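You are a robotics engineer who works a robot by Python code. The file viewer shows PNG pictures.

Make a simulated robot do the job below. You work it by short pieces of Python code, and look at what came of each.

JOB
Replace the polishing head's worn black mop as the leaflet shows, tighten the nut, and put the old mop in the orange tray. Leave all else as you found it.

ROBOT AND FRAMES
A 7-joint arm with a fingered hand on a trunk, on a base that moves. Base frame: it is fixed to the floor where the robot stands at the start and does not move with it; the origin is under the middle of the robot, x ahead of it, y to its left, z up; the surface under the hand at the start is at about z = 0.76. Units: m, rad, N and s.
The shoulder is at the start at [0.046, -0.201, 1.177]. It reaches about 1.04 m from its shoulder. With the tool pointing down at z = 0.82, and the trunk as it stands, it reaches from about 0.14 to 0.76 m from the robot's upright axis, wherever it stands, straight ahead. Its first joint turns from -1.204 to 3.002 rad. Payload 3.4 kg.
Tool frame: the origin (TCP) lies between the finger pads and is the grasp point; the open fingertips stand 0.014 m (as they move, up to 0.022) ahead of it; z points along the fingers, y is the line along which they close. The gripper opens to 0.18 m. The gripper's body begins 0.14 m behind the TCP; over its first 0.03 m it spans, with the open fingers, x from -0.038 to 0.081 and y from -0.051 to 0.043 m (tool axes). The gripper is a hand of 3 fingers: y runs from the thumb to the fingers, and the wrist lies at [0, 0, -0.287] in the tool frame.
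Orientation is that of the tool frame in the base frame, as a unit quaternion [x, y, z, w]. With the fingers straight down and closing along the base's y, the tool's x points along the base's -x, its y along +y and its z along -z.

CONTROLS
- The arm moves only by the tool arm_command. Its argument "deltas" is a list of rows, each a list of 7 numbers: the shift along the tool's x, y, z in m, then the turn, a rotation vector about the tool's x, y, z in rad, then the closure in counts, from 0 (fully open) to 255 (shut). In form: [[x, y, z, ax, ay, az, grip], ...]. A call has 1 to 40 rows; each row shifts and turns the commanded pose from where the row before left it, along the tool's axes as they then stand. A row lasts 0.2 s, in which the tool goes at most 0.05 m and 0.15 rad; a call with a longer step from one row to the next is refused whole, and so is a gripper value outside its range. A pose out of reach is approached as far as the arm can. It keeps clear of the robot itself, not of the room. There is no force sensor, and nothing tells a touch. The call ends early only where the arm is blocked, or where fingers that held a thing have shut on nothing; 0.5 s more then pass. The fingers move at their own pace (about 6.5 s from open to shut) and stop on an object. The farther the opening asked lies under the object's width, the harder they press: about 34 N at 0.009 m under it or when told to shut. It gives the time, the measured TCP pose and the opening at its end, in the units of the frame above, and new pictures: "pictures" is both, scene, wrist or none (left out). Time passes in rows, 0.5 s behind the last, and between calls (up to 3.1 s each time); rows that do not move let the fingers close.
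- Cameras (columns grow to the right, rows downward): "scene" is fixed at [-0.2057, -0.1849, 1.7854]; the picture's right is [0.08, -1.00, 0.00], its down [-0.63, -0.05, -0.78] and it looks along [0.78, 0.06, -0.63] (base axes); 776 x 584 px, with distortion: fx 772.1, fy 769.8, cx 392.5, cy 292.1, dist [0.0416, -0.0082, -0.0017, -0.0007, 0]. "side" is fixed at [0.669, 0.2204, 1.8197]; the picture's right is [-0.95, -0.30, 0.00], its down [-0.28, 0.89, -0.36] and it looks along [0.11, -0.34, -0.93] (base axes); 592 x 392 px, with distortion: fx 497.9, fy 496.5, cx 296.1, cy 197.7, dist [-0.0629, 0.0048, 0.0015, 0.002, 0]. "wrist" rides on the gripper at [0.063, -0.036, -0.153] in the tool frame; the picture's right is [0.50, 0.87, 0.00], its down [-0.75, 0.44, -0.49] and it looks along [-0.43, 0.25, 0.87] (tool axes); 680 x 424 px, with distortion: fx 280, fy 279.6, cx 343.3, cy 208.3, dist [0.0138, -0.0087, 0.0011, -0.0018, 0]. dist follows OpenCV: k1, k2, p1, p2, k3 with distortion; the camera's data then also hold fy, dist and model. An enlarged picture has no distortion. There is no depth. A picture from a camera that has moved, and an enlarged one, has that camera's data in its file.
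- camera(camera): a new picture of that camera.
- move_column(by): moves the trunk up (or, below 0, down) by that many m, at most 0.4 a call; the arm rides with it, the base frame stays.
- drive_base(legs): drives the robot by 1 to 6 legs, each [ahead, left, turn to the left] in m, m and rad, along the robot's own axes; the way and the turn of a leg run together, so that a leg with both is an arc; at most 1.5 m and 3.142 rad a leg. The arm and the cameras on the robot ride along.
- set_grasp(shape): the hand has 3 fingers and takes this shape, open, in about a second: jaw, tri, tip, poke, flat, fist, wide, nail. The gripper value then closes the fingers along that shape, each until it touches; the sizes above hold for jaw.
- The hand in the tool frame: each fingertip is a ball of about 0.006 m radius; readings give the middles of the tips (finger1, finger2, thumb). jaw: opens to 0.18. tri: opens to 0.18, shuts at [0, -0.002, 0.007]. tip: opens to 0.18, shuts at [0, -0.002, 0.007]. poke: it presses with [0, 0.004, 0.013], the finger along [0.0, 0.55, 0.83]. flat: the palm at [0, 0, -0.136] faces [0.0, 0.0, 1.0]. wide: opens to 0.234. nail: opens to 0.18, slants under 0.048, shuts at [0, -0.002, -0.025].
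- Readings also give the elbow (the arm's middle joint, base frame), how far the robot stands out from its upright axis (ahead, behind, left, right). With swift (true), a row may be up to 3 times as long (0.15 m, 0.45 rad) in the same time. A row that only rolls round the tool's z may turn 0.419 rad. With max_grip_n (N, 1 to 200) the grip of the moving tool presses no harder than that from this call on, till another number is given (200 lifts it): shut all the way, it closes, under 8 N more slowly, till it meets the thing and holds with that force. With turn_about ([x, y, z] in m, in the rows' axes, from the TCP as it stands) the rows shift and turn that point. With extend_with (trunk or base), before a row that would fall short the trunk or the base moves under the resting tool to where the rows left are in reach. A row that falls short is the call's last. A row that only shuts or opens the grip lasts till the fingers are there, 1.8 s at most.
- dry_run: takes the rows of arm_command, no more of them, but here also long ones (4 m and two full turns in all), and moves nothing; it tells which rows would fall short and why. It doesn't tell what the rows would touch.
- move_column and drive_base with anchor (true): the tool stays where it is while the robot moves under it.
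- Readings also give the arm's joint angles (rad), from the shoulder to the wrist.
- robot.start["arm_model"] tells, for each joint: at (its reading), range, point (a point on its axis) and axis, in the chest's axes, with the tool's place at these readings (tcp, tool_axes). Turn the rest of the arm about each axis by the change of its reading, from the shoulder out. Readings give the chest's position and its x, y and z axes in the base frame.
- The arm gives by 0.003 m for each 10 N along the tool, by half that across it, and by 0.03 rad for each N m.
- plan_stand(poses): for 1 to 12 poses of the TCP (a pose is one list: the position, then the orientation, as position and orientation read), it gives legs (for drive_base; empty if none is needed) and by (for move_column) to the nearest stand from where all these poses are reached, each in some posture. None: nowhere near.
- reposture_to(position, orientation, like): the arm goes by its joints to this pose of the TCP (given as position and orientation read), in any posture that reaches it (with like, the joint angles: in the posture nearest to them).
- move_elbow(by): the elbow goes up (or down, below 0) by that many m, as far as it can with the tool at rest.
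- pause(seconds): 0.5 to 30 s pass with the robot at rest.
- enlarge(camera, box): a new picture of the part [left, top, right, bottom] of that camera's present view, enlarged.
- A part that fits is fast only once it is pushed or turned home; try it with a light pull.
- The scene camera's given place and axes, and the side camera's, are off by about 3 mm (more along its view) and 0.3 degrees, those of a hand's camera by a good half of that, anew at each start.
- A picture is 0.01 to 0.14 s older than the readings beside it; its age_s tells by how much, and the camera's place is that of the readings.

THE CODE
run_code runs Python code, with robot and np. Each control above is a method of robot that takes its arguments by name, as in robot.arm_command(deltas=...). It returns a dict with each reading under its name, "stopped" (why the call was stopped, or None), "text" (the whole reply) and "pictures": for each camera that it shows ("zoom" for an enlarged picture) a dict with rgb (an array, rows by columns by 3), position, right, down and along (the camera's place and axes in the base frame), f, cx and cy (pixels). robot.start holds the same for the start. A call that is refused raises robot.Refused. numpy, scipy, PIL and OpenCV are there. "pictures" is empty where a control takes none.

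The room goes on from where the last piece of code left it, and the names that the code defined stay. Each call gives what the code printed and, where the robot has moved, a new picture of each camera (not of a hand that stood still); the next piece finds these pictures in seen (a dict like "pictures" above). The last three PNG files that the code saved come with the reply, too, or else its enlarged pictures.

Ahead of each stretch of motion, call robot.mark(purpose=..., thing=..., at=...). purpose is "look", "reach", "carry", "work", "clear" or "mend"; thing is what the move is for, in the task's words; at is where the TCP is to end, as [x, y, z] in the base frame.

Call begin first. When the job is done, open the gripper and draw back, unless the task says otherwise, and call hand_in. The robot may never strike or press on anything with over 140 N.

Request:
begin()

```text
The code runs in /workdir/runs/start0.
clock: 0.0
position: [0.5037, -0.3357, 1.1011]
orientation: [0.0, 1.0, 0.001, -0.001]
opening: 0.1795
shape: jaw
fingertips: [[0.0829, 0.0477, 0.0075], [-0.0823, 0.048, 0.0074], [-0.0006, -0.0958, 0.007]]
joint angles: [-0.215, 2.454, 0.176, 1.651, -0.737, 1.325, 1.766]
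elbow: [0.166, -0.4394, 1.4549]
trunk travel left (down, up): [-0.285, 0.258]
robot x, y, heading: [0.0031, -0.0009, 0.004]
stands out: [0.596, 0.288, 0.269, 0.526]
chest position: [0.0294, -0.0052, 1.1786]
chest axes: [[0.9961, 0.0004, -0.0887], [0.0, 1.0, 0.0049], [0.0887, -0.0049, 0.996]]
at 0 s; pictures: scene, wrist, side
```

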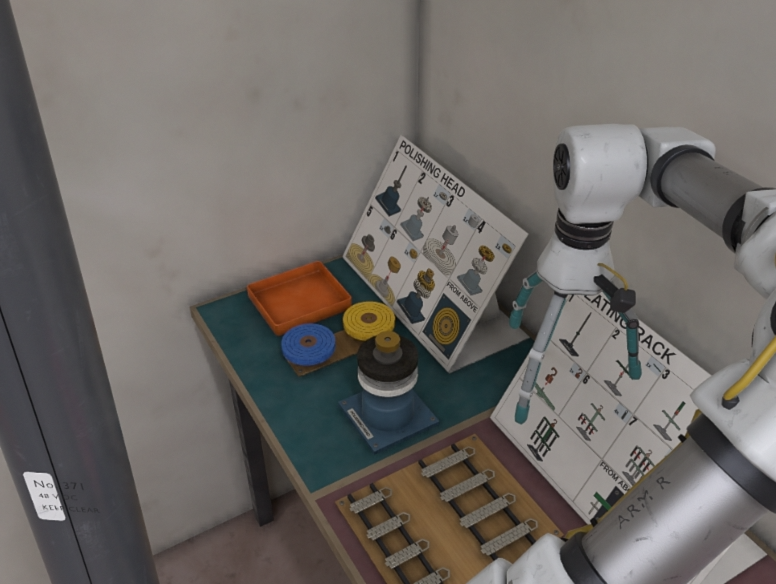

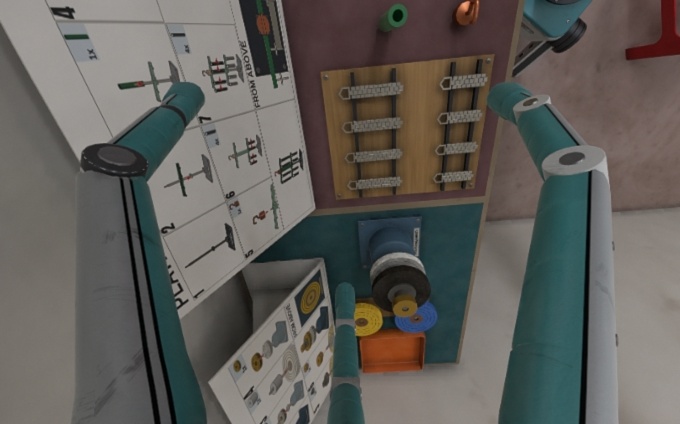

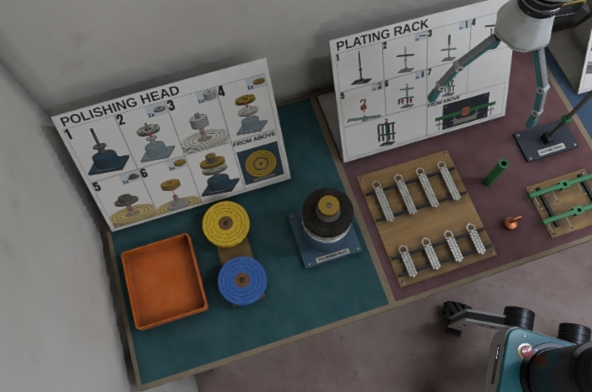

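```python
from PIL import Image
import json
def save(p,name):
    Image.fromarray(p['rgb']).save(name)
r=robot.enlarge(camera='side',box=[45,50,300,235]); save(r['pictures']['zoom'],'a.png'); print(r['text'])
r=robot.enlarge(camera='scene',box=[335,125,540,380]); save(r['pictures']['zoom'],'b.png')
r=robot.enlarge(camera='scene',box=[325,300,455,460]); save(r['pictures']['zoom'],'c.png')
print(robot.start.keys()); print(robot.start['arm_model'])
```

```text
2.06 times; it has an f, cx and cy of its own
dict_keys(['stopped', 'text', 'clock', 'position', 'orientation', 'opening', 'shape', 'fingertips', 'joint angles', 'elbow', 'trunk travel left (down, up)', 'robot x, y, heading', 'stands out', 'chest position', 'chest axes', 'pictures', 'arm_model'])
{'at': [-0.21415, 2.45393, 0.17698, 1.65178, -0.73723, 1.32401, 1.76592], 'range': [[-1.15192, 2.96706], [-0.40143, 2.56563], [-2.56563, 2.56563], [0.03491, 2.51327], [-2.86234, 2.86234], [-2.00713, 2.00713], [-3.00197, 3.00197]], 'point': [[0.0167, -0.1203, 0.001], [0.0167, -0.1952, 0.0013], [0.0354, -0.2681, 0.0889], [0.1107, -0.4337, 0.2901], [0.2286, -0.4324, 0.2961], [0.45, -0.3224, 0.2559], [0.455, -0.3229, 0.2011]], 'axis': [[-0.0004, -1.0, 0.0049], [-0.9777, 0.0014, 0.2099], [0.1619, -0.6311, 0.7586], [-0.0407, 0.7638, 0.6441], [0.9696, 0.1859, -0.1591], [-0.1923, 0.981, -0.026], [0.0902, -0.0087, -0.9959]], 'slides': [False, False, False, False, False, False, False], 'tcp': [0.476, -0.3249, -0.0301], 'tool_axes': [[-0.9959, 0.0001, -0.0902], [0.0009, 1.0, -0.0087], [0.0902, -0.0087, -0.9959]]}
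at 0 s; pictures: a.png, b.png, c.png
```

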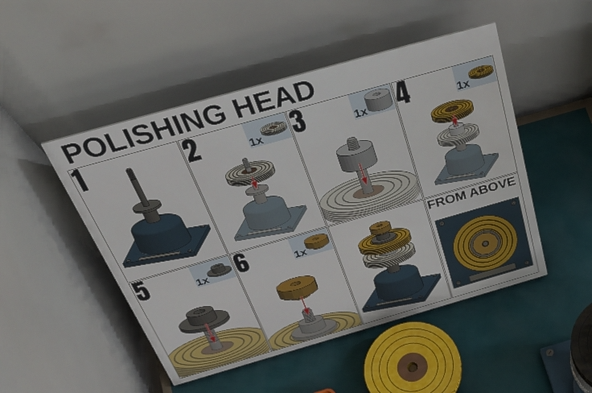

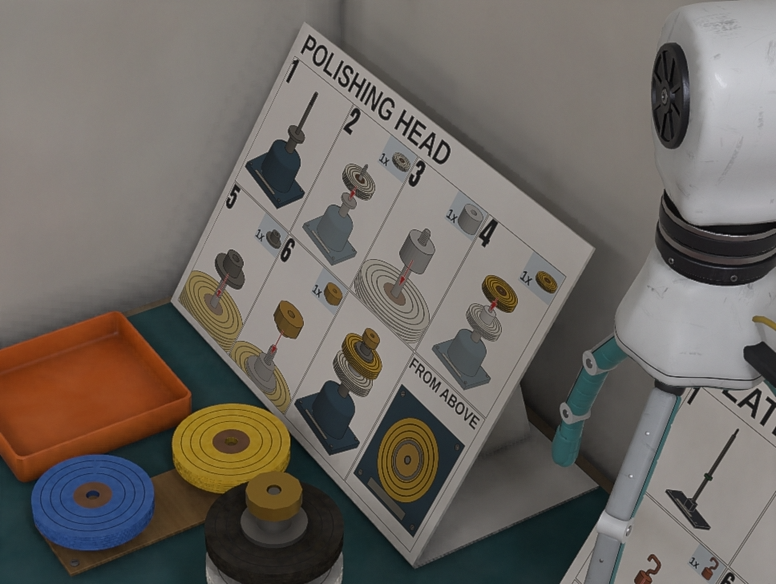

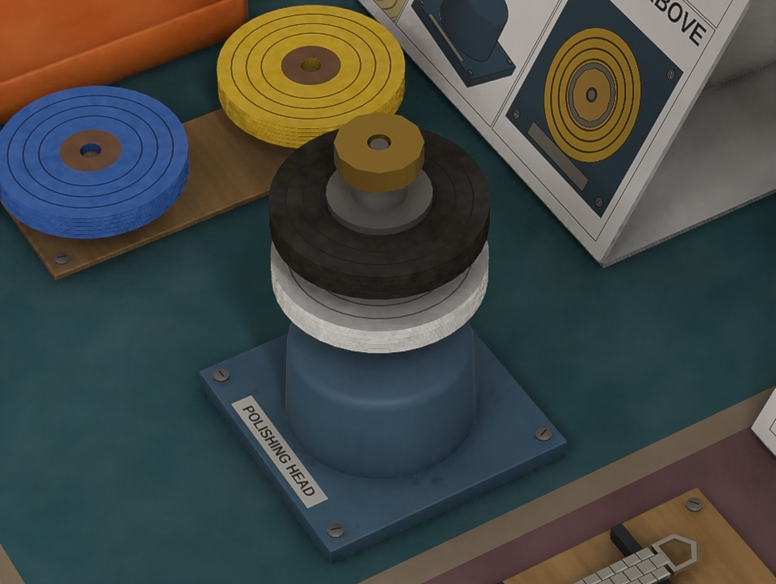

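```python
r=robot.enlarge(camera='side',box=[55,95,175,175]); save(r['pictures']['zoom'],'a.png'); print(r['text'])
r=robot.enlarge(camera='side',box=[165,70,295,190]); save(r['pictures']['zoom'],'b.png')
r=robot.enlarge(camera='side',box=[90,140,240,230]); save(r['pictures']['zoom'],'c.png')
```

```text
4.75 times; it has an f, cx and cy of its own
at 0 s; pictures: a.png, b.png, c.png
```

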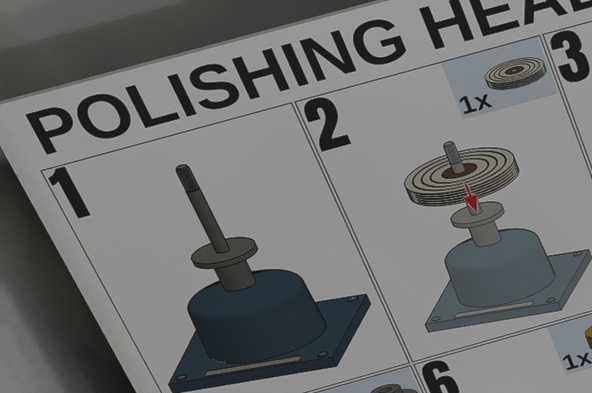

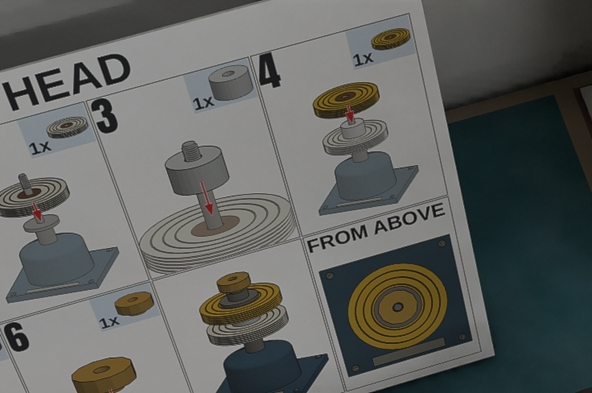

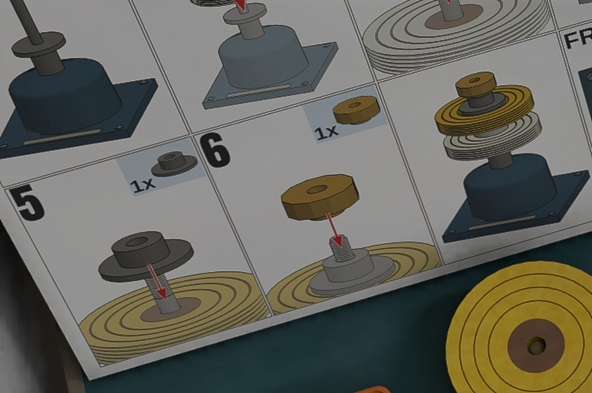

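```python
Z={}
def zoom(cam,box,name,key=None):
    r=robot.enlarge(camera=cam,box=box); p=r['pictures']['zoom']; save(p,name); Z[key or name]=p
    return p
p=zoom('side',[278,180,377,246],'a.png','sideH')
print({k:v for k,v in p.items() if k!='rgb'})
p=zoom('scene',[323,310,453,408],'b.png','sceneH')
print({k:v for k,v in p.items() if k!='rgb'})
p=zoom('wrist',[340,250,456,340],'c.png','wristH')
print({k:v for k,v in p.items() if k!='rgb'})
print({k:v for k,v in robot.start['pictures']['wrist'].items() if k!='rgb'})
```

```text
{'position': array([0.669 , 0.2204, 1.8197]), 'right': array([-0.9534, -0.3017,  0.    ]), 'down': array([-0.2816,  0.8898, -0.3592]), 'along': array([ 0.1084, -0.3425, -0.9332]), 'f': 2947.9, 'cx': 109.9, 'cy': 105.2, 'age_s': 0.048}
{'position': array([-0.2057, -0.1849,  1.7854]), 'right': array([ 0.0773, -0.997 ,  0.    ]), 'down': array([-0.6265, -0.0486, -0.7779]), 'along': array([ 0.7756,  0.0602, -0.6284]), 'f': 4585.0, 'cx': 414.6, 'cy': -106.9, 'age_s': 0.04}
{'position': array([ 0.4405, -0.3722,  1.2544]), 'right': array([-0.5002,  0.8659,  0.003 ]), 'down': array([0.7543, 0.434 , 0.4927]), 'along': array([ 0.4253,  0.2487, -0.8702]), 'f': 1320.7, 'cx': 81.9, 'cy': -196.4, 'age_s': 0.039}
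{'position': array([ 0.4405, -0.3722,  1.2544]), 'right': array([-0.5002,  0.8659,  0.003 ]), 'down': array([0.7543, 0.434 , 0.4927]), 'along': array([ 0.4253,  0.2487, -0.8702]), 'f': 280.0, 'cx': 343.3, 'cy': 208.3, 'fy': 279.6, 'dist': array([ 0.0138, -0.0087,  0.0011, -0.0018,  0.    ]), 'model': 'radial', 'age_s': 0.039}
at 0 s; pictures: a.png, b.png, c.png
```

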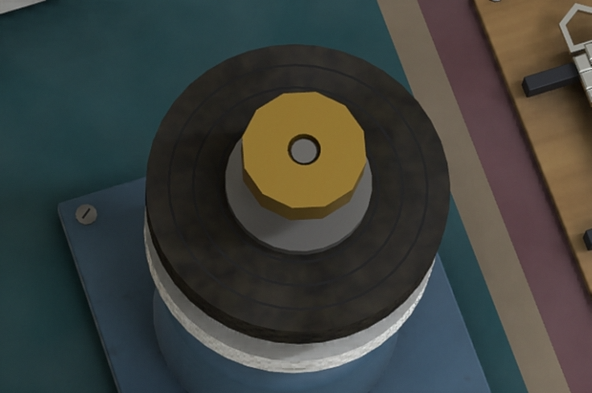

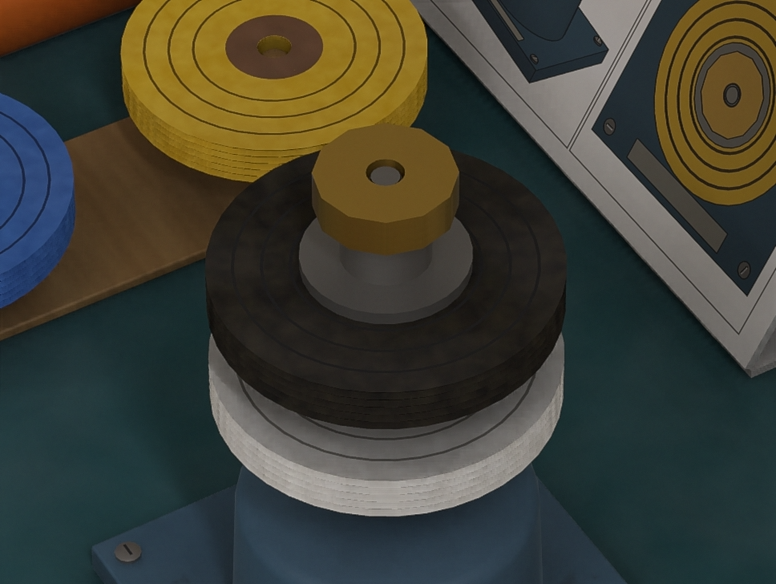

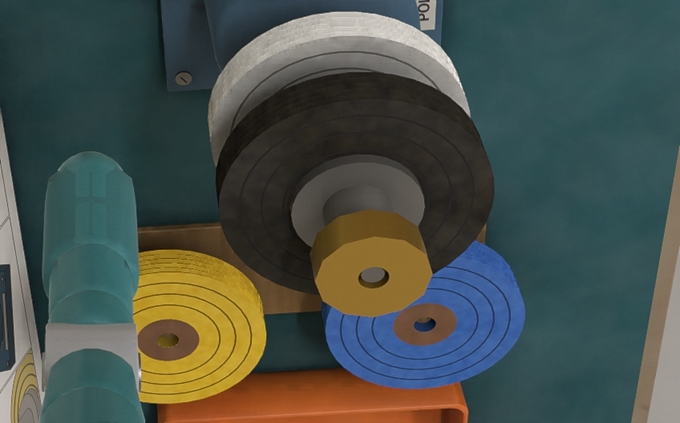

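```python
import cv2
from scipy.spatial.transform import Rotation as Rot
def ray(p,u,v):
    if 'dist' in p:
        K=np.array([[p['f'],0,p['cx']],[0,p.get('fy',p['f']),p['cy']],[0,0,1]])
        x,y=cv2.undistortPoints(np.array([[[u,v]]],float),K,np.array(p['dist']))[0,0]
    else:
        x,y=(u-p['cx'])/p['f'],(v-p['cy'])/p['f']
    d=np.array(p['along'])+x*np.array(p['right'])+y*np.array(p['down'])
    return np.array(p['position']),d/np.linalg.norm(d)
def tri(*obs):
    A=np.zeros((3,3));b=np.zeros(3);rs=[ray(*o) for o in obs]
    for o,d in rs:
        M=np.eye(3)-np.outer(d,d);A+=M;b+=M@o
    X=np.linalg.solve(A,b)
    return X,[round(float(np.linalg.norm(np.cross(X-o,d))),4) for o,d in rs]
def onz(p,u,v,z):
    o,d=ray(p,u,v);return o+d*(z-o[2])/d[2]
def proj(p,X):
    X=np.atleast_2d(X)-np.array(p['position'])
    c=np.stack([X@np.array(p['right']),X@np.array(p['down']),X@np.array(p['along'])],1)
    if 'dist' in p:
        K=np.array([[p['f'],0,p['cx']],[0,p.get('fy',p['f']),p['cy']],[0,0,1]])
        return cv2.projectPoints(c,np.zeros(3),np.zeros(3),K,np.array(p['dist']))[0][:,0]
    return np.stack([p['cx']+p['f']*c[:,0]/c[:,2],p['cy']+p['f']*c[:,1]/c[:,2]],1)
np.set_printoptions(precision=4,suppress=True)
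print('nut top',tri((Z['sideH'],304,149),(Z['sceneH'],385.5,172),(Z['wristH'],373.5,276.5)))
print('nut top',tri((Z['sideH'],304,149),(Z['sceneH'],385.5,172)))
print('nut top',tri((Z['sideH'],304,149),(Z['wristH'],373.5,276.5)))
print('screw',tri((Z['sceneH'],127,551),(Z['sideH'],86,214)))
p=zoom('side',[170,195,340,308],'a.png','sideM')
p=zoom('scene',[275,285,405,383],'b.png','sceneM')
p=zoom('side',[100,180,410,390],'c.png','sideT')
```

```text
nut top (array([ 0.7065, -0.1052,  0.945 ]), [0.0011, 0.0031, 0.0038])
nut top (array([ 0.7079, -0.1052,  0.9471]), [0.001, 0.001])
nut top (array([ 0.706 , -0.1048,  0.9422]), [0.0021, 0.0021])
screw (array([ 0.7576, -0.0681,  0.7827]), [0.0524, 0.0524])
at 0 s; pictures: a.png, b.png, c.png
```

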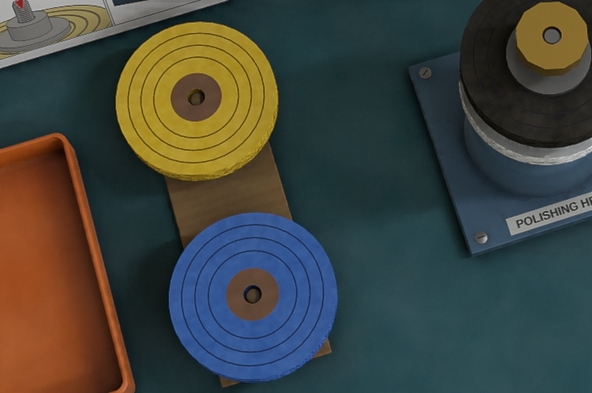

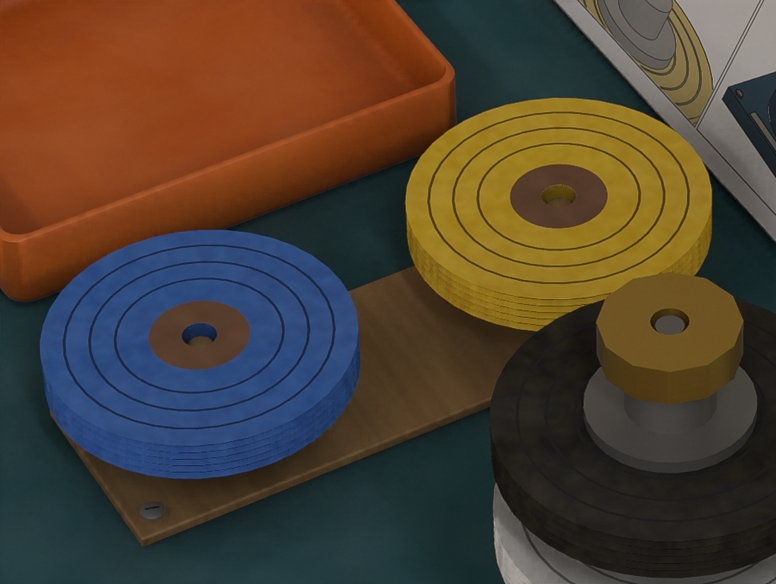

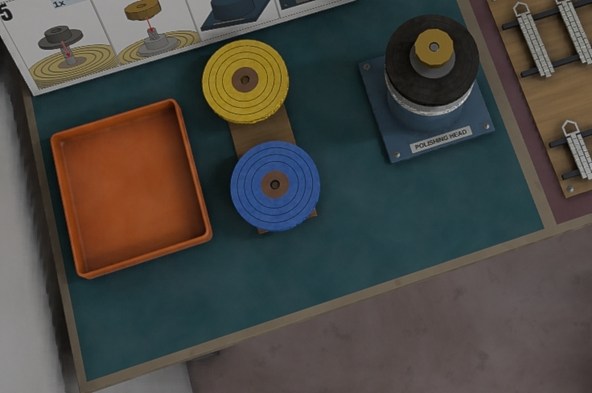

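```python
S0=robot.start['pictures']
print('yellow top',tri((Z['sideM'],196,97),(Z['sceneM'],559,195),(Z['wristH'],168,340)))
print('yellow top',tri((Z['sideM'],196,97),(Z['sceneM'],559,195)))
print('blue top',tri((Z['sideM'],252.5,294),(Z['sceneM'],199,334)))
print('blue top',tri((Z['sideM'],252.5,294),(Z['sceneM'],199,334),(Z['wristH'],425,324)))
print('screw',tri((Z['sceneH'],127,551),(Z['sideM'],481,238)))
print('screw2',tri((Z['wristH'],183,78),(Z['sideH'],86,214)))
print('board corner',tri((Z['sceneM'],144,542),(Z['sideM'],331,351)))
print('tray corner',tri((Z['sceneM'],12,238),(Z['sideT'],210,238)))
print('tray corner',tri((Z['sceneM'],450,77),(Z['sideT'],176,101)))
for n,a,b in [('leaf TL',(401,135),(51,116)),('leaf TR',(528,233),(266,58)),('leaf BL',(343,257),(111,232)),('leaf BR',(448,372),(291,180)),('table c',(191,308),(139,389)),('leaf2 BL',(491,418),(343,162))]:
    print(n,tri((S0['scene'],*a),(S0['side'],*b)))
for n,uv in [('tray1',(52,134)),('tray2',(176,100)),('tray3',(212,238)),('tray4',(80,278))]:
    print(n,onz(Z['sideT'],*uv,0.79))
for uv in [(88,380),(545,229),(460,10),(35,100)]:
    print(onz(Z['sideT'],*uv,0.76))
```

```text
yellow top (array([ 0.9121, -0.0506,  0.8083]), [0.001, 0.0041, 0.0043])
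yellow top (array([ 0.9129, -0.0508,  0.8113]), [0.0019, 0.0019])
blue top (array([0.8376, 0.0547, 0.8119]), [0.0016, 0.0016])
blue top (array([0.8367, 0.0548, 0.8089]), [0.0011, 0.0037, 0.004])
screw (array([ 0.7199, -0.0262,  0.7785]), [0.0014, 0.0014])
screw2 (array([ 0.7843, -0.1184,  0.7719]), [0.0021, 0.0021])
board corner (array([0.787 , 0.0665, 0.77  ]), [0.0015, 0.0015])
tray corner (array([0.8889, 0.128 , 0.8007]), [0.0046, 0.0046])
tray corner (array([ 0.9834, -0.0056,  0.7999]), [0.0027, 0.0027])
leaf TL (array([ 1.2445, -0.089 ,  1.0303]), [0.0014, 0.0014])
leaf TR (array([ 0.9044, -0.3302,  1.0292]), [0.0024, 0.0024])
leaf BL (array([1.161 , 0.0341, 0.7694]), [0.0033, 0.0033])
leaf BR (array([ 0.8165, -0.2058,  0.7708]), [0.0032, 0.0032])
table c (array([0.9682, 0.3199, 0.766 ]), [0.0011, 0.0011])
leaf2 BL (array([ 0.7144, -0.2851,  0.767 ]), [0.0008, 0.0008])
tray1 [1.1076 0.0754 0.79  ]
tray2 [ 0.9857 -0.0064  0.79  ]
tray3 [0.887  0.1306 0.79  ]
tray4 [1.0095 0.2148 0.79  ]
[0.9667 0.3109 0.76  ]
[0.5314 0.0027 0.76  ]
[ 0.6983 -0.2308  0.76  ]
[1.1579 0.0386 0.76  ]
at 0 s; pictures: none, as the robot has not moved
```

```python
def Rdown(yaw):
    return Rot.from_euler('z',yaw)*Rot.from_quat([0,1,0,0])
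def pose(p,yaw): return list(map(float,p))+list(map(float,Rdown(yaw).as_quat()))
for yaw in [0,0.6,-0.6]:
    P=[pose([0.707,-0.105,0.94],yaw),pose([0.707,-0.105,1.02],yaw),pose([0.913,-0.051,0.80],yaw),pose([0.913,-0.051,1.0],yaw),pose([0.997,0.104,0.78],yaw),pose([0.997,0.104,0.95],yaw),pose([0.68,0.04,0.77],yaw)]
    r=robot.plan_stand(poses=P); print(yaw,r['text'])
p=zoom('side',[80,120,110,150],'a.png')
p=zoom('side',[150,172,195,208],'b.png')
p=zoom('side',[400,260,592,392],'c.png','sideB')
```

```text
0 legs: [[0.375, 0.15, 0.0]]
by: 0.0
0.6 legs: [[0.375, 0.15, 0.0]]
by: 0.0
-0.6 legs: [[0.375, 0.15, 0.0]]
by: 0.0
at 0 s; pictures: scene, wrist, side, a.png, b.png, c.png
```

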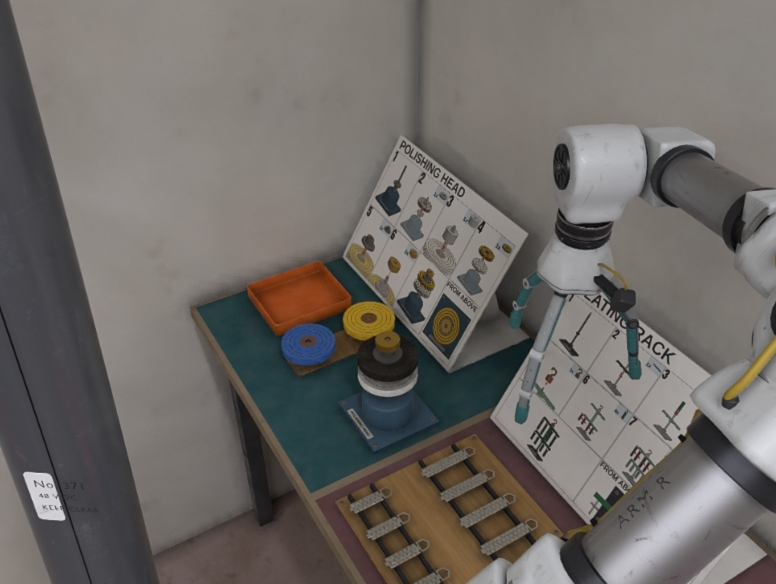

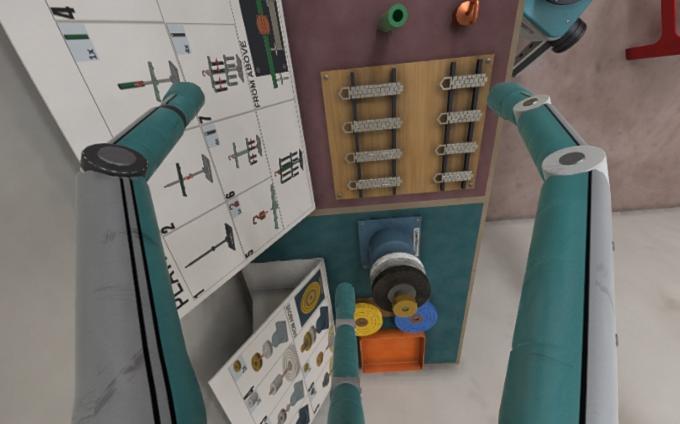

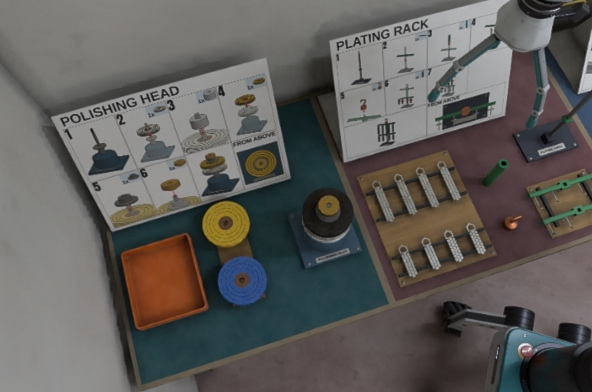

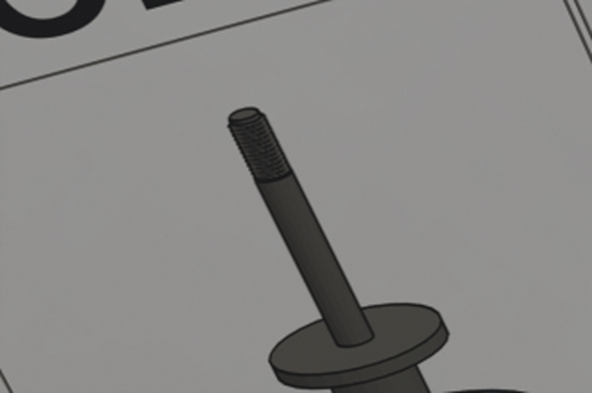

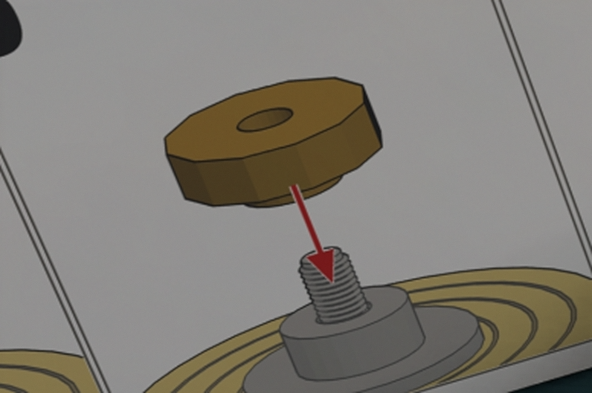

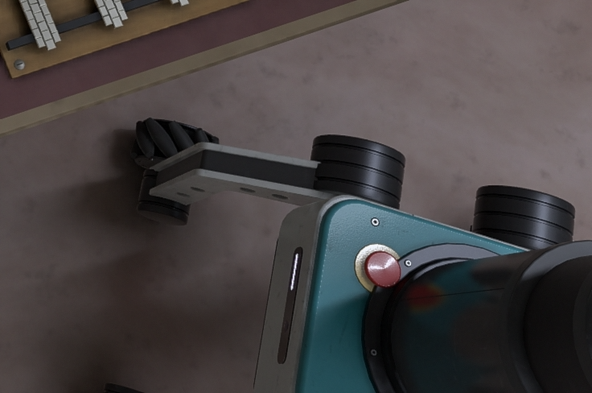

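```python
def circ(c,r,z,n=90):
    t=np.linspace(0,2*np.pi,n,endpoint=False);return np.stack([c[0]+r*np.cos(t),c[1]+r*np.sin(t),np.full(n,z)],1)
def overlay(p,circles,name,scale=2,gamma=0.6,crop=None):
    im=(255*(p['rgb']/255.)**gamma).astype(np.uint8)
    im=cv2.resize(im,None,fx=scale,fy=scale,interpolation=cv2.INTER_CUBIC)
    for c,r,z in circles:
        for u,v in proj(p,circ(c,r,z,int(max(16,r*1500)))):
            cv2.circle(im,(int(round((u+.5)*scale-.5)),int(round((v+.5)*scale-.5))),1,(255,0,0),-1)
    if crop: im=im[crop[1]*scale:crop[3]*scale,crop[0]*scale:crop[2]*scale]
    Image.fromarray(im).save(name)
p=Z['sceneH']
c=onz(p,385.5,172,0.946)
def zr(p,c,u,v_front,ul,ur):
    # radius from width, height from front edge point
    from scipy.optimize import fsolve
    def f(x):
        q=proj(p,circ(c,x[0],x[1],720));return [q[:,0].max()-q[:,0].min()-(ur-ul),q[:,1].max()-v_front]
    return fsolve(f,[0.03,0.92])
print(c)
print('nut top',zr(p,c,0,222,312,460))
print('nut bot',zr(p,c,0,254,312.5,459.5))
print('flange top',zr(p,c,0,314,299,473))
print('flange bot',zr(p,c,0,324,299,473))
print('black top',zr(p,c,0,391,205,567))
print('black bot',zr(p,c,0,429,206.5,565.5))
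print('white top',zr(p,c,0,481,208,565))
print('white bot',zr(p,c,0,517,209.5,563.5))
print('hole',zr(p,c,0,185,366,405))
p=Z['sceneM']; cy_=onz(p,559,195,0.811)
print('yellow top',zr(p,cy_,0,298,405,712)); print('yellow bot',zr(p,cy_,0,332,406,711)); print('yellow hole',zr(p,cy_,0,206.5,542,576))
overlay(Z['sceneH'],[],'a.png',scale=3,crop=(270,100,500,340),gamma=0.5)
overlay(Z['wristH'],[],'b.png',scale=4,crop=(270,130,470,330),gamma=0.5)
overlay(Z['sideH'],[],'c.png',scale=4,crop=(210,80,400,270),gamma=0.6)
```

```text
[ 0.7098 -0.1059  0.946 ]
nut top [0.02   0.9462]
nut bot [0.02   0.9344]
flange top [0.0239 0.9158]
flange bot [0.024  0.9121]
black top [0.0499 0.9124]
black bot [0.0498 0.898 ]
white top [0.05   0.8781]
white bot [0.0499 0.8639]
hole [0.0053 0.9461]
yellow top [0.0499 0.811 ]
yellow bot [0.0498 0.7964]
yellow hole [0.0055 0.8108]
at 0 s; pictures: a.png, b.png, c.png
```

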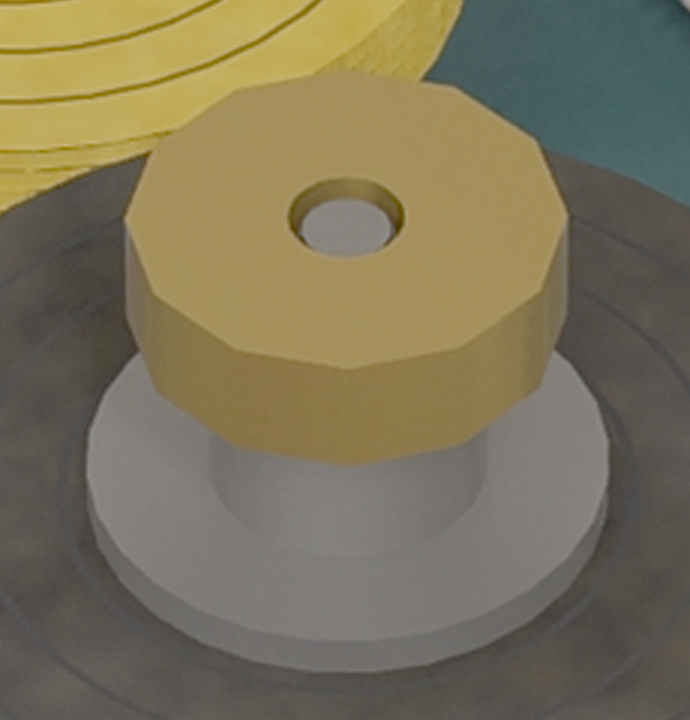

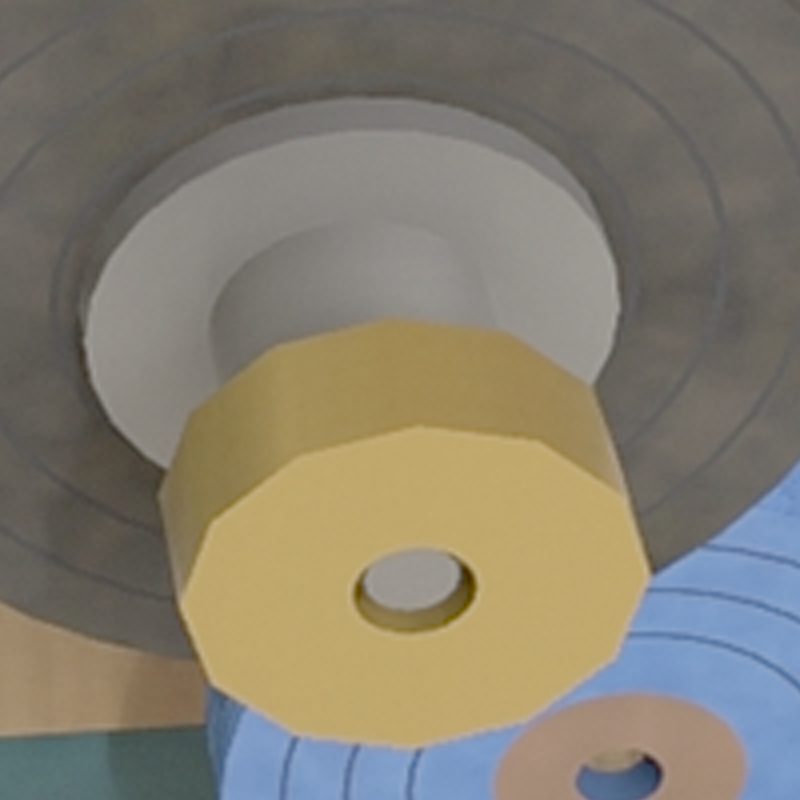

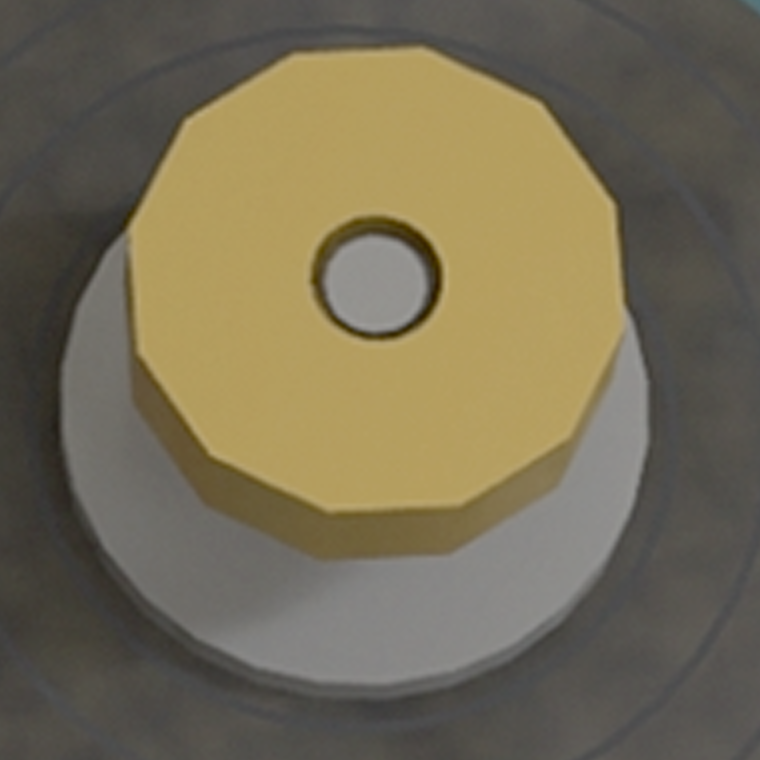

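```python
st=robot.start
cur={'p':np.array(st['position']),'R':Rot.from_quat(st['orientation'])}
def row(p0,R0,p1,R1,g):
    return list(map(float,R0.inv().apply(np.array(p1)-p0)))+list(map(float,(R0.inv()*R1).as_rotvec()))+[float(g)]
W={'head':[0.707,-0.105,0.94],'headup':[0.707,-0.105,1.03],'put':[0.68,0.05,0.775],'tray':[0.997,0.104,0.785],'trayup':[0.997,0.104,0.95],'yel':[0.913,-0.051,0.81],'yelup':[0.913,-0.051,1.0]}
for stand in [(0.427,0.311,-0.52),(0.36,0.256,-0.35),(0.39,0.28,-0.45)]:
    Rb=Rot.from_euler('z',stand[2])
    rows=[];p0,R0=cur['p'],cur['R']
    for k,w in W.items():
        q=Rb.inv().apply(np.array(w)-[stand[0],stand[1],0]);print(k,q,end='; ')
        rows.append(row(p0,R0,q,Rdown(0),0));p0,R0=q,Rdown(0)
    r=robot.dry_run(deltas=rows);print('\n',stand,r['text'])
# wall from wrist picture
print(onz(S0['wrist'],500,221,0),onz(S0['wrist'],670,209,0),onz(S0['scene'],160,553,0),onz(S0['scene'],290,490,0),onz(S0['scene'],265,523,0))
print(onz(S0['side'],452,305,0.1),onz(S0['wrist'],650,50,0))
```

```text
head [ 0.4497 -0.2219  0.94  ]; headup [ 0.4497 -0.2219  1.03  ]; put [ 0.3492 -0.1008  0.775 ]; tray [0.5975 0.1036 0.785 ]; trayup [0.5975 0.1036 0.95  ]; yel [ 0.6016 -0.0727  0.81  ]; yelup [ 0.6016 -0.0727  1.    ]; 
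 (0.427, 0.311, -0.52) would fall short: row 3, 4, 5, 6, 7 (row 3: joint 2, 7 at its end (1 is at the shoulder); short by 0.024 m and 0.0 rad; another posture of the arm reaches the last pose; with extend_with the robot looks for a place from which the rows are in reach)
fingertips at the last pose, as now bent (base frame): [[0.517, -0.024, 0.994], [0.683, -0.024, 0.994], [0.6, -0.168, 0.994]]
head [ 0.4497 -0.2201  0.94  ]; headup [ 0.4497 -0.2201  1.03  ]; put [ 0.3712 -0.0838  0.775 ]; tray [0.6505 0.0756 0.785 ]; trayup [0.6505 0.0756 0.95  ]; yel [ 0.6247 -0.0988  0.81  ]; yelup [ 0.6247 -0.0988  1.    ]; 
 (0.36, 0.256, -0.35) would fall short: row 3, 4, 5, 6, 7 (row 3: joint 1, 2, 7 at its end (1 is at the shoulder); short by 0.013 m and 0.0 rad; another posture of the arm reaches the last pose; with extend_with the robot looks for a place from which the rows are in reach)
fingertips at the last pose, as now bent (base frame): [[0.54, -0.05, 0.994], [0.706, -0.05, 0.994], [0.623, -0.194, 0.994]]
head [ 0.4529 -0.2088  0.94  ]; headup [ 0.4529 -0.2088  1.03  ]; put [ 0.3612 -0.081   0.775 ]; tray [0.6231 0.1055 0.785 ]; trayup [0.6231 0.1055 0.95  ]; yel [ 0.6149 -0.0706  0.81  ]; yelup [ 0.6149 -0.0706  1.    ]; 
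 (0.39, 0.28, -0.45) would fall short: row 3, 4, 5, 6, 7 (row 3: joint 1, 2, 7 at its end (1 is at the shoulder); short by 0.024 m and 0.0 rad; another posture of the arm reaches the last pose; with extend_with the robot looks for a place from which the rows are in reach)
fingertips at the last pose, as now bent (base frame): [[0.531, -0.022, 0.994], [0.697, -0.022, 0.994], [0.614, -0.166, 0.994]]
[0.7065 0.7432 0.    ] [0.2091 1.4572 0.    ] [0.8801 0.5003 0.    ] [1.0982 0.2025 0.    ] [0.9879 0.2497 0.    ]
[ 0.2384 -0.1946  0.1   ] [-0.168   0.6729  0.    ]
at 0 s; pictures: scene, wrist, side
```

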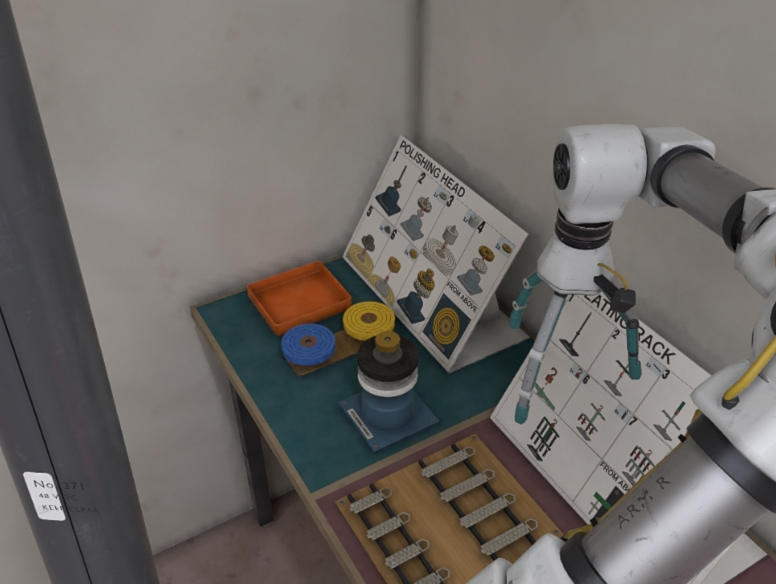

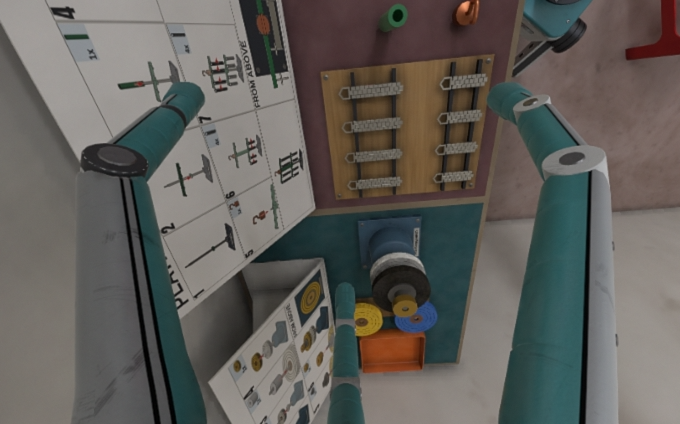

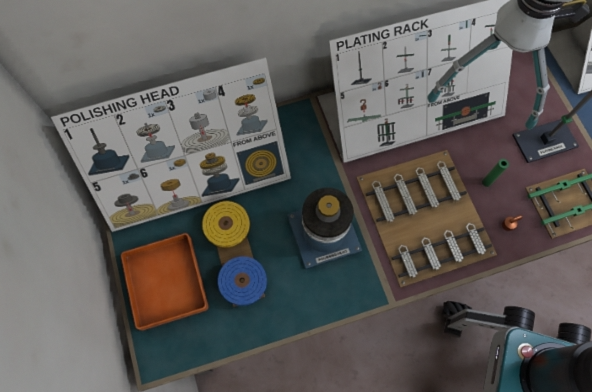

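```python
AM=st['arm_model']; q0=np.array(AM['at']); lim=np.array(AM['range'])
def fk(q,chest=None):
    chest=chest or st
    R=np.eye(3);t=np.zeros(3);pts=[]
    for i in range(7):
        a=np.array(AM['axis'][i]);a/=np.linalg.norm(a);pt=np.array(AM['point'][i])
        pts.append(R@pt+t)
        Ri=Rot.from_rotvec(a*(q[i]-q0[i])).as_matrix()
        t=R@(pt-Ri@pt)+t;R=R@Ri
    C=np.array(chest['chest axes']).T;cp=np.array(chest['chest position'])
    return C@(R@np.array(AM['tcp'])+t)+cp, Rot.from_matrix(C@R@np.array(AM['tool_axes']).T),[C@x+cp for x in pts]
print(fk(q0)[0],fk(q0)[1].as_quat(),fk(q0)[2][3])
from scipy.optimize import least_squares
def ik(p,R,qs,chest=None,w=0.003,free7=True):
    def f(q):
        P,Rr,_=fk(q,chest);return np.r_[P-p,0.3*(Rr.inv()*R).as_rotvec(),w*(q-qs)[:6]]
    lo=lim[:,0].copy();hi=lim[:,1].copy()
    if free7: lo[6]=-9;hi[6]=9
    s=least_squares(f,np.clip(qs,lo+1e-4,hi-1e-4),bounds=(lo,hi));return s.x,np.linalg.norm(s.fun[:6])
stand=(0.40,0.30,-0.50);Rb=Rot.from_euler('z',stand[2])
q=q0
for k,w in W.items():
    P=Rb.inv().apply(np.array(w)-[stand[0],stand[1],0])
    q,e=ik(P,Rdown(0),q);print(k,P,q,round(e,4),fk(q)[2][3])
for yaw in [1.0,2.0,3.0]:
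    rows=[];p0,R0=cur['p'],cur['R']
    for k,w in W.items():
        P=Rb.inv().apply(np.array(w)-[stand[0],stand[1],0])
        rows.append(row(p0,R0,P,Rdown(yaw),0));p0,R0=P,Rdown(yaw)
    r=robot.dry_run(deltas=rows);print(yaw,r['text'])
print(r.keys())
```

```text
[ 0.5009 -0.3298  1.1048] [ 0.0001  1.     -0.0019  0.0008] [ 0.1654 -0.4403  1.4556]
head [ 0.4636 -0.2082  0.94  ] [-0.4969  2.5358  0.3162  1.9719 -0.9091  0.9102  2.1889] 0.0 [ 0.2489 -0.4113  1.4295]
headup [ 0.4636 -0.2082  1.03  ] [-0.3383  2.5238  0.3486  1.9217 -0.7937  1.1045  2.1126] 0.0 [ 0.2055 -0.4144  1.4567]
put [ 0.3656 -0.0852  0.775 ] [-1.1519  2.5656  0.8448  2.1368 -1.6095  0.9548  3.0396] 0.0081 [ 0.3705 -0.3898  1.267 ]
tray [0.6179 0.1142 0.785 ] [-1.1519  2.5656  0.9404  1.7237 -1.2774  0.7609  2.5378] 0.1847 [ 0.3707 -0.3882  1.2696]
trayup [0.6179 0.1142 0.95  ] [-1.1519  2.5656  1.2497  1.6499 -1.2638  1.0989  2.5674] 0.148 [ 0.3701 -0.3844  1.2788]
yel [ 0.6185 -0.0621  0.81  ] [-1.1519  2.5656  0.8882  1.56   -1.2319  0.9603  2.3702] 0.0667 [ 0.3706 -0.3891  1.2682]
yelup [ 0.6185 -0.0621  1.    ] [-1.1519  2.5656  1.3285  1.4245 -1.2795  1.4751  2.3831] 0.0359 [ 0.3697 -0.3838  1.2812]
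1.0 would fall short: row 3, 4, 5, 6, 7 (row 3: joint 1, 2 at its end (1 is at the shoulder); short by 0.012 m and 0.0 rad; another posture of the arm reaches the last pose; with extend_with the robot looks for a place from which the rows are in reach)
fingertips at the last pose, as now bent (base frame): [[0.532, -0.105, 0.994], [0.622, 0.035, 0.994], [0.698, -0.113, 0.994]]
2.0 would fall short: row 3, 4, 5, 6, 7 (row 3: joint 1, 2 at its end (1 is at the shoulder); short by 0.011 m and 0.0 rad; another posture of the arm reaches the last pose; with extend_with the robot looks for a place from which the rows are in reach)
fingertips at the last pose, as now bent (base frame): [[0.608, -0.157, 0.994], [0.539, -0.006, 0.994], [0.705, -0.021, 0.994]]
3.0 would fall short: row 3, 4, 5, 6, 7 (row 3: joint 1, 2 at its end (1 is at the shoulder); short by 0.012 m and 0.0 rad; another posture of the arm reaches the last pose; with extend_with the robot looks for a place from which the rows are in reach)
fingertips at the last pose, as now bent (base frame): [[0.693, -0.12, 0.994], [0.528, -0.097, 0.994], [0.631, 0.034, 0.994]]
dict_keys(['stopped', 'text', 'would fall short', 'fingertips at the last pose, as now bent (base frame)', 'pictures'])
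at 0 s; pictures: scene, wrist, side
```

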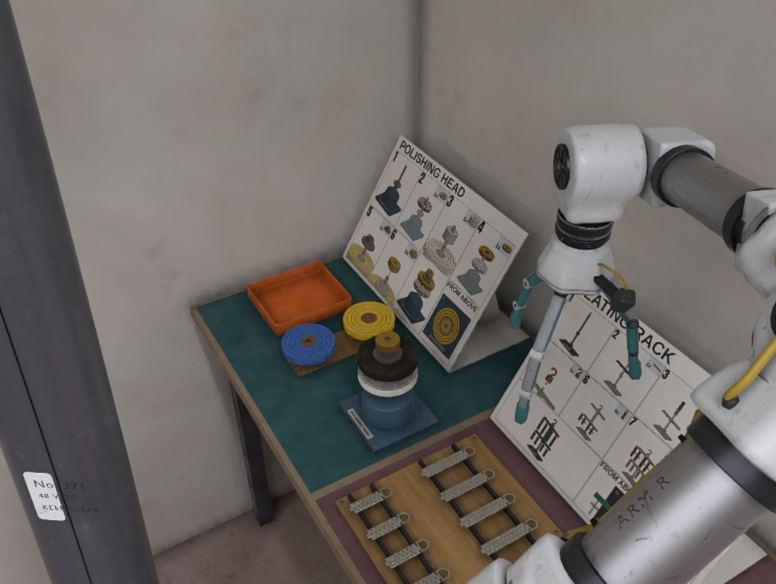

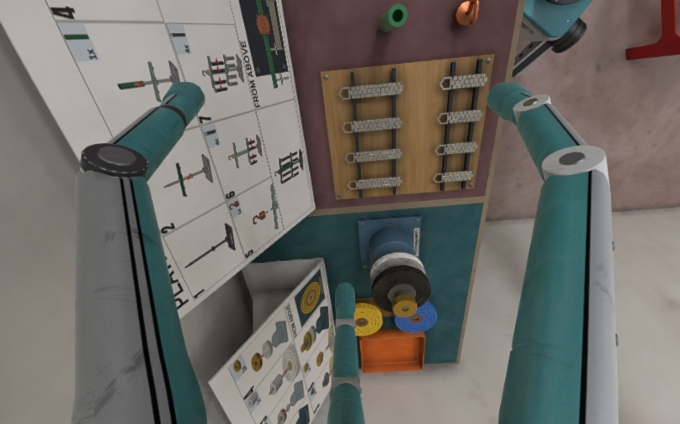

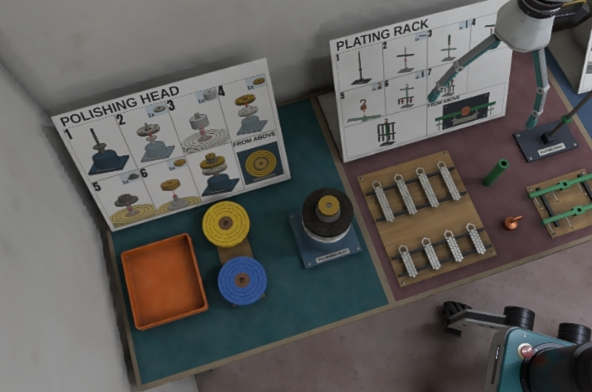

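```python
def ikmid(p,R,qs,chest=None):
    mid=lim.mean(1);half=(lim[:,1]-lim[:,0])/2
    def f(q):
        P,Rr,_=fk(q,chest);return np.r_[P-p,0.3*(Rr.inv()*R).as_rotvec(),0.003*(((q-mid)/half)**3)[:6]]
    lo=lim[:,0].copy();hi=lim[:,1].copy();lo[6]=-9;hi[6]=9
    s=least_squares(f,np.clip(qs,lo+1e-4,hi-1e-4),bounds=(lo,hi),max_nfev=300);return s.x,np.linalg.norm(s.fun[:6])
stand=(0.40,0.30,-0.50);Rb=Rot.from_euler('z',stand[2])
q=np.array([1.9,0.9,-1.9,1.8,-1.2,1.3,2.0])
for k,w in W.items():
    P=Rb.inv().apply(np.array(w)-[stand[0],stand[1],0])
    q,e=ikmid(P,Rdown(0),q);print(k,P,q,round(e,4),fk(q)[2][3])
print()
for stand in [(0.42,0.27,0.0),(0.42,0.27,-0.15)]:
  Rb=Rot.from_euler('z',stand[2]);q=q0
  for k,w in W.items():
    P=Rb.inv().apply(np.array(w)-[stand[0],stand[1],0])
    q,e=ikmid(P,Rdown(0),q);print(k,P,q,round(e,4),fk(q)[2][3])
```

```text
head [ 0.4636 -0.2082  0.94  ] [ 1.899   1.0103 -1.7432  1.9301 -1.4394  1.5573  2.4788] 0.0 [ 0.2722 -0.5095  1.2277]
headup [ 0.4636 -0.2082  1.03  ] [ 2.1078  0.9803 -1.7784  1.8713 -1.2842  1.6601  2.4487] 0.0 [ 0.2655 -0.5025  1.2764]
put [ 0.3656 -0.0852  0.775 ] [ 1.5492  0.7305 -1.7819  2.1296 -1.7924  1.376   3.0003] 0.0 [ 0.3513 -0.4337  1.1378]
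tray [0.6179 0.1142 0.785 ] [ 1.5529  0.0366 -1.7051  0.9369 -1.5735  1.3981  2.4784] 0.0 [ 0.4294 -0.1826  1.1333]
trayup [0.6179 0.1142 0.95  ] [ 1.8481  0.0471 -1.7666  0.9768 -1.3084  1.5259  2.4758] 0.0 [ 0.4262 -0.187   1.2448]
yel [ 0.6185 -0.0621  0.81  ] [ 1.6212  0.4561 -1.732   1.2764 -1.5503  1.3922  2.392 ] 0.0 [ 0.4053 -0.3414  1.1596]
yelup [ 0.6185 -0.0621  1.    ] [ 1.972   0.445  -1.816   1.2642 -1.2691  1.5584  2.3531] 0.0 [ 0.3916 -0.3379  1.282 ]

head [ 0.287 -0.375  0.94 ] [ 0.632   2.0073 -0.6317  2.3036 -1.3158  1.2972  2.023 ] 0.0 [-0.0071 -0.5572  1.3153]
headup [ 0.287 -0.375  1.03 ] [ 0.6762  2.0826 -0.4479  2.2377 -1.1171  1.4664  1.9548] 0.0 [-0.0278 -0.5427  1.3402]
put [ 0.26  -0.22   0.775] [-0.9112  2.2179  0.4543  2.4755 -1.8799  0.9195  3.0346] 0.0001 [ 0.2661 -0.4989  1.2852]
tray [ 0.577 -0.166  0.785] [-1.1519  2.5656  0.7385  1.5207 -1.1943  0.9638  2.278 ] 0.0034 [ 0.37   -0.3918  1.2643]
trayup [ 0.577 -0.166  0.95 ] [-0.9245  2.5077  0.8554  1.5438 -1.0945  1.2591  2.242 ] 0.0001 [ 0.3322 -0.4088  1.332 ]
yel [ 0.493 -0.321  0.81 ] [-0.8322  2.2331  0.4058  1.7729 -1.242   0.921   2.0914] 0.0 [ 0.26   -0.4961  1.3038]
yelup [ 0.493 -0.321  1.   ] [-0.4831  2.1832  0.4888  1.7641 -1.0933  1.3259  2.0209] 0.0 [ 0.1959 -0.5066  1.3589]
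head [ 0.3398 -0.3279  0.94  ] [ 0.0568  1.9639 -0.0443  2.2377 -1.2983  1.2745  2.1938] 0.0 [ 0.0826 -0.5564  1.3226]
headup [ 0.3398 -0.3279  1.03  ] [ 0.2081  2.044   0.0113  2.1761 -1.1019  1.4211  2.1136] 0.0 [ 0.0567 -0.5428  1.3558]
put [ 0.29   -0.1787  0.775 ] [-1.0162  2.3616  0.6144  2.3931 -1.8013  0.9187  3.1006] 0.0001 [ 0.3137 -0.4579  1.2835]
tray [ 0.5953 -0.0779  0.785 ] [-1.1519  2.5656  0.8268  1.5988 -1.2444  0.912   2.3908] 0.0573 [ 0.3704 -0.3902  1.2666]
trayup [ 0.5953 -0.0779  0.95  ] [-1.1519  2.5656  1.2155  1.4834 -1.2723  1.3907  2.4074] 0.0185 [ 0.3703 -0.3847  1.2777]
yel [ 0.5354 -0.2437  0.81  ] [-0.9904  2.3959  0.5973  1.6757 -1.2077  0.9514  2.2042] 0.0001 [ 0.3184 -0.4482  1.294 ]
yelup [ 0.5354 -0.2437  1.    ] [-0.6955  2.3387  0.7083  1.6677 -1.0628  1.3184  2.1369] 0.0 [ 0.2624 -0.4627  1.3607]
at 0 s; pictures: none, as the robot has not moved
```

```python
x0,y0,h0=st['robot x, y, heading']
th=-0.50-h0
d=Rot.from_euler('z',-h0).apply([0.40-x0,0.30-y0,0])[:2]
V=np.array([[np.sin(th)/th,-(1-np.cos(th))/th],[(1-np.cos(th))/th,np.sin(th)/th]])
v=np.linalg.solve(V,d);print(v,th)
robot.mark(purpose='reach',thing='nut of the polishing head',at=[0.68,-0.235,1.10])
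r=robot.drive_base(legs=[[float(v[0]),float(v[1]),float(th)]]);print(r['text']);last=r
```

```text
[0.3142 0.3933] -0.504
clock: 3.5
position: [0.6842, -0.2309, 1.1006]
orientation: [0.243, 0.97, 0.001, -0.002]
opening: 0.1795
shape: jaw
fingertips: [[0.0829, 0.0477, 0.0075], [-0.0823, 0.048, 0.0074], [-0.0006, -0.0958, 0.007]]
joint angles: [-0.215, 2.454, 0.176, 1.651, -0.737, 1.325, 1.766]
elbow: [0.3385, -0.1635, 1.4556]
trunk travel left (down, up): [-0.285, 0.258]
robot x, y, heading: [0.402, 0.3021, -0.493]
stands out: [0.596, 0.284, 0.267, 0.526]
chest position: [0.4234, 0.2832, 1.1789]
chest axes: [[0.8787, -0.4691, -0.0887], [0.4714, 0.8819, 0.0048], [0.076, -0.0461, 0.996]]
at 4 s; pictures: scene, wrist, side
```

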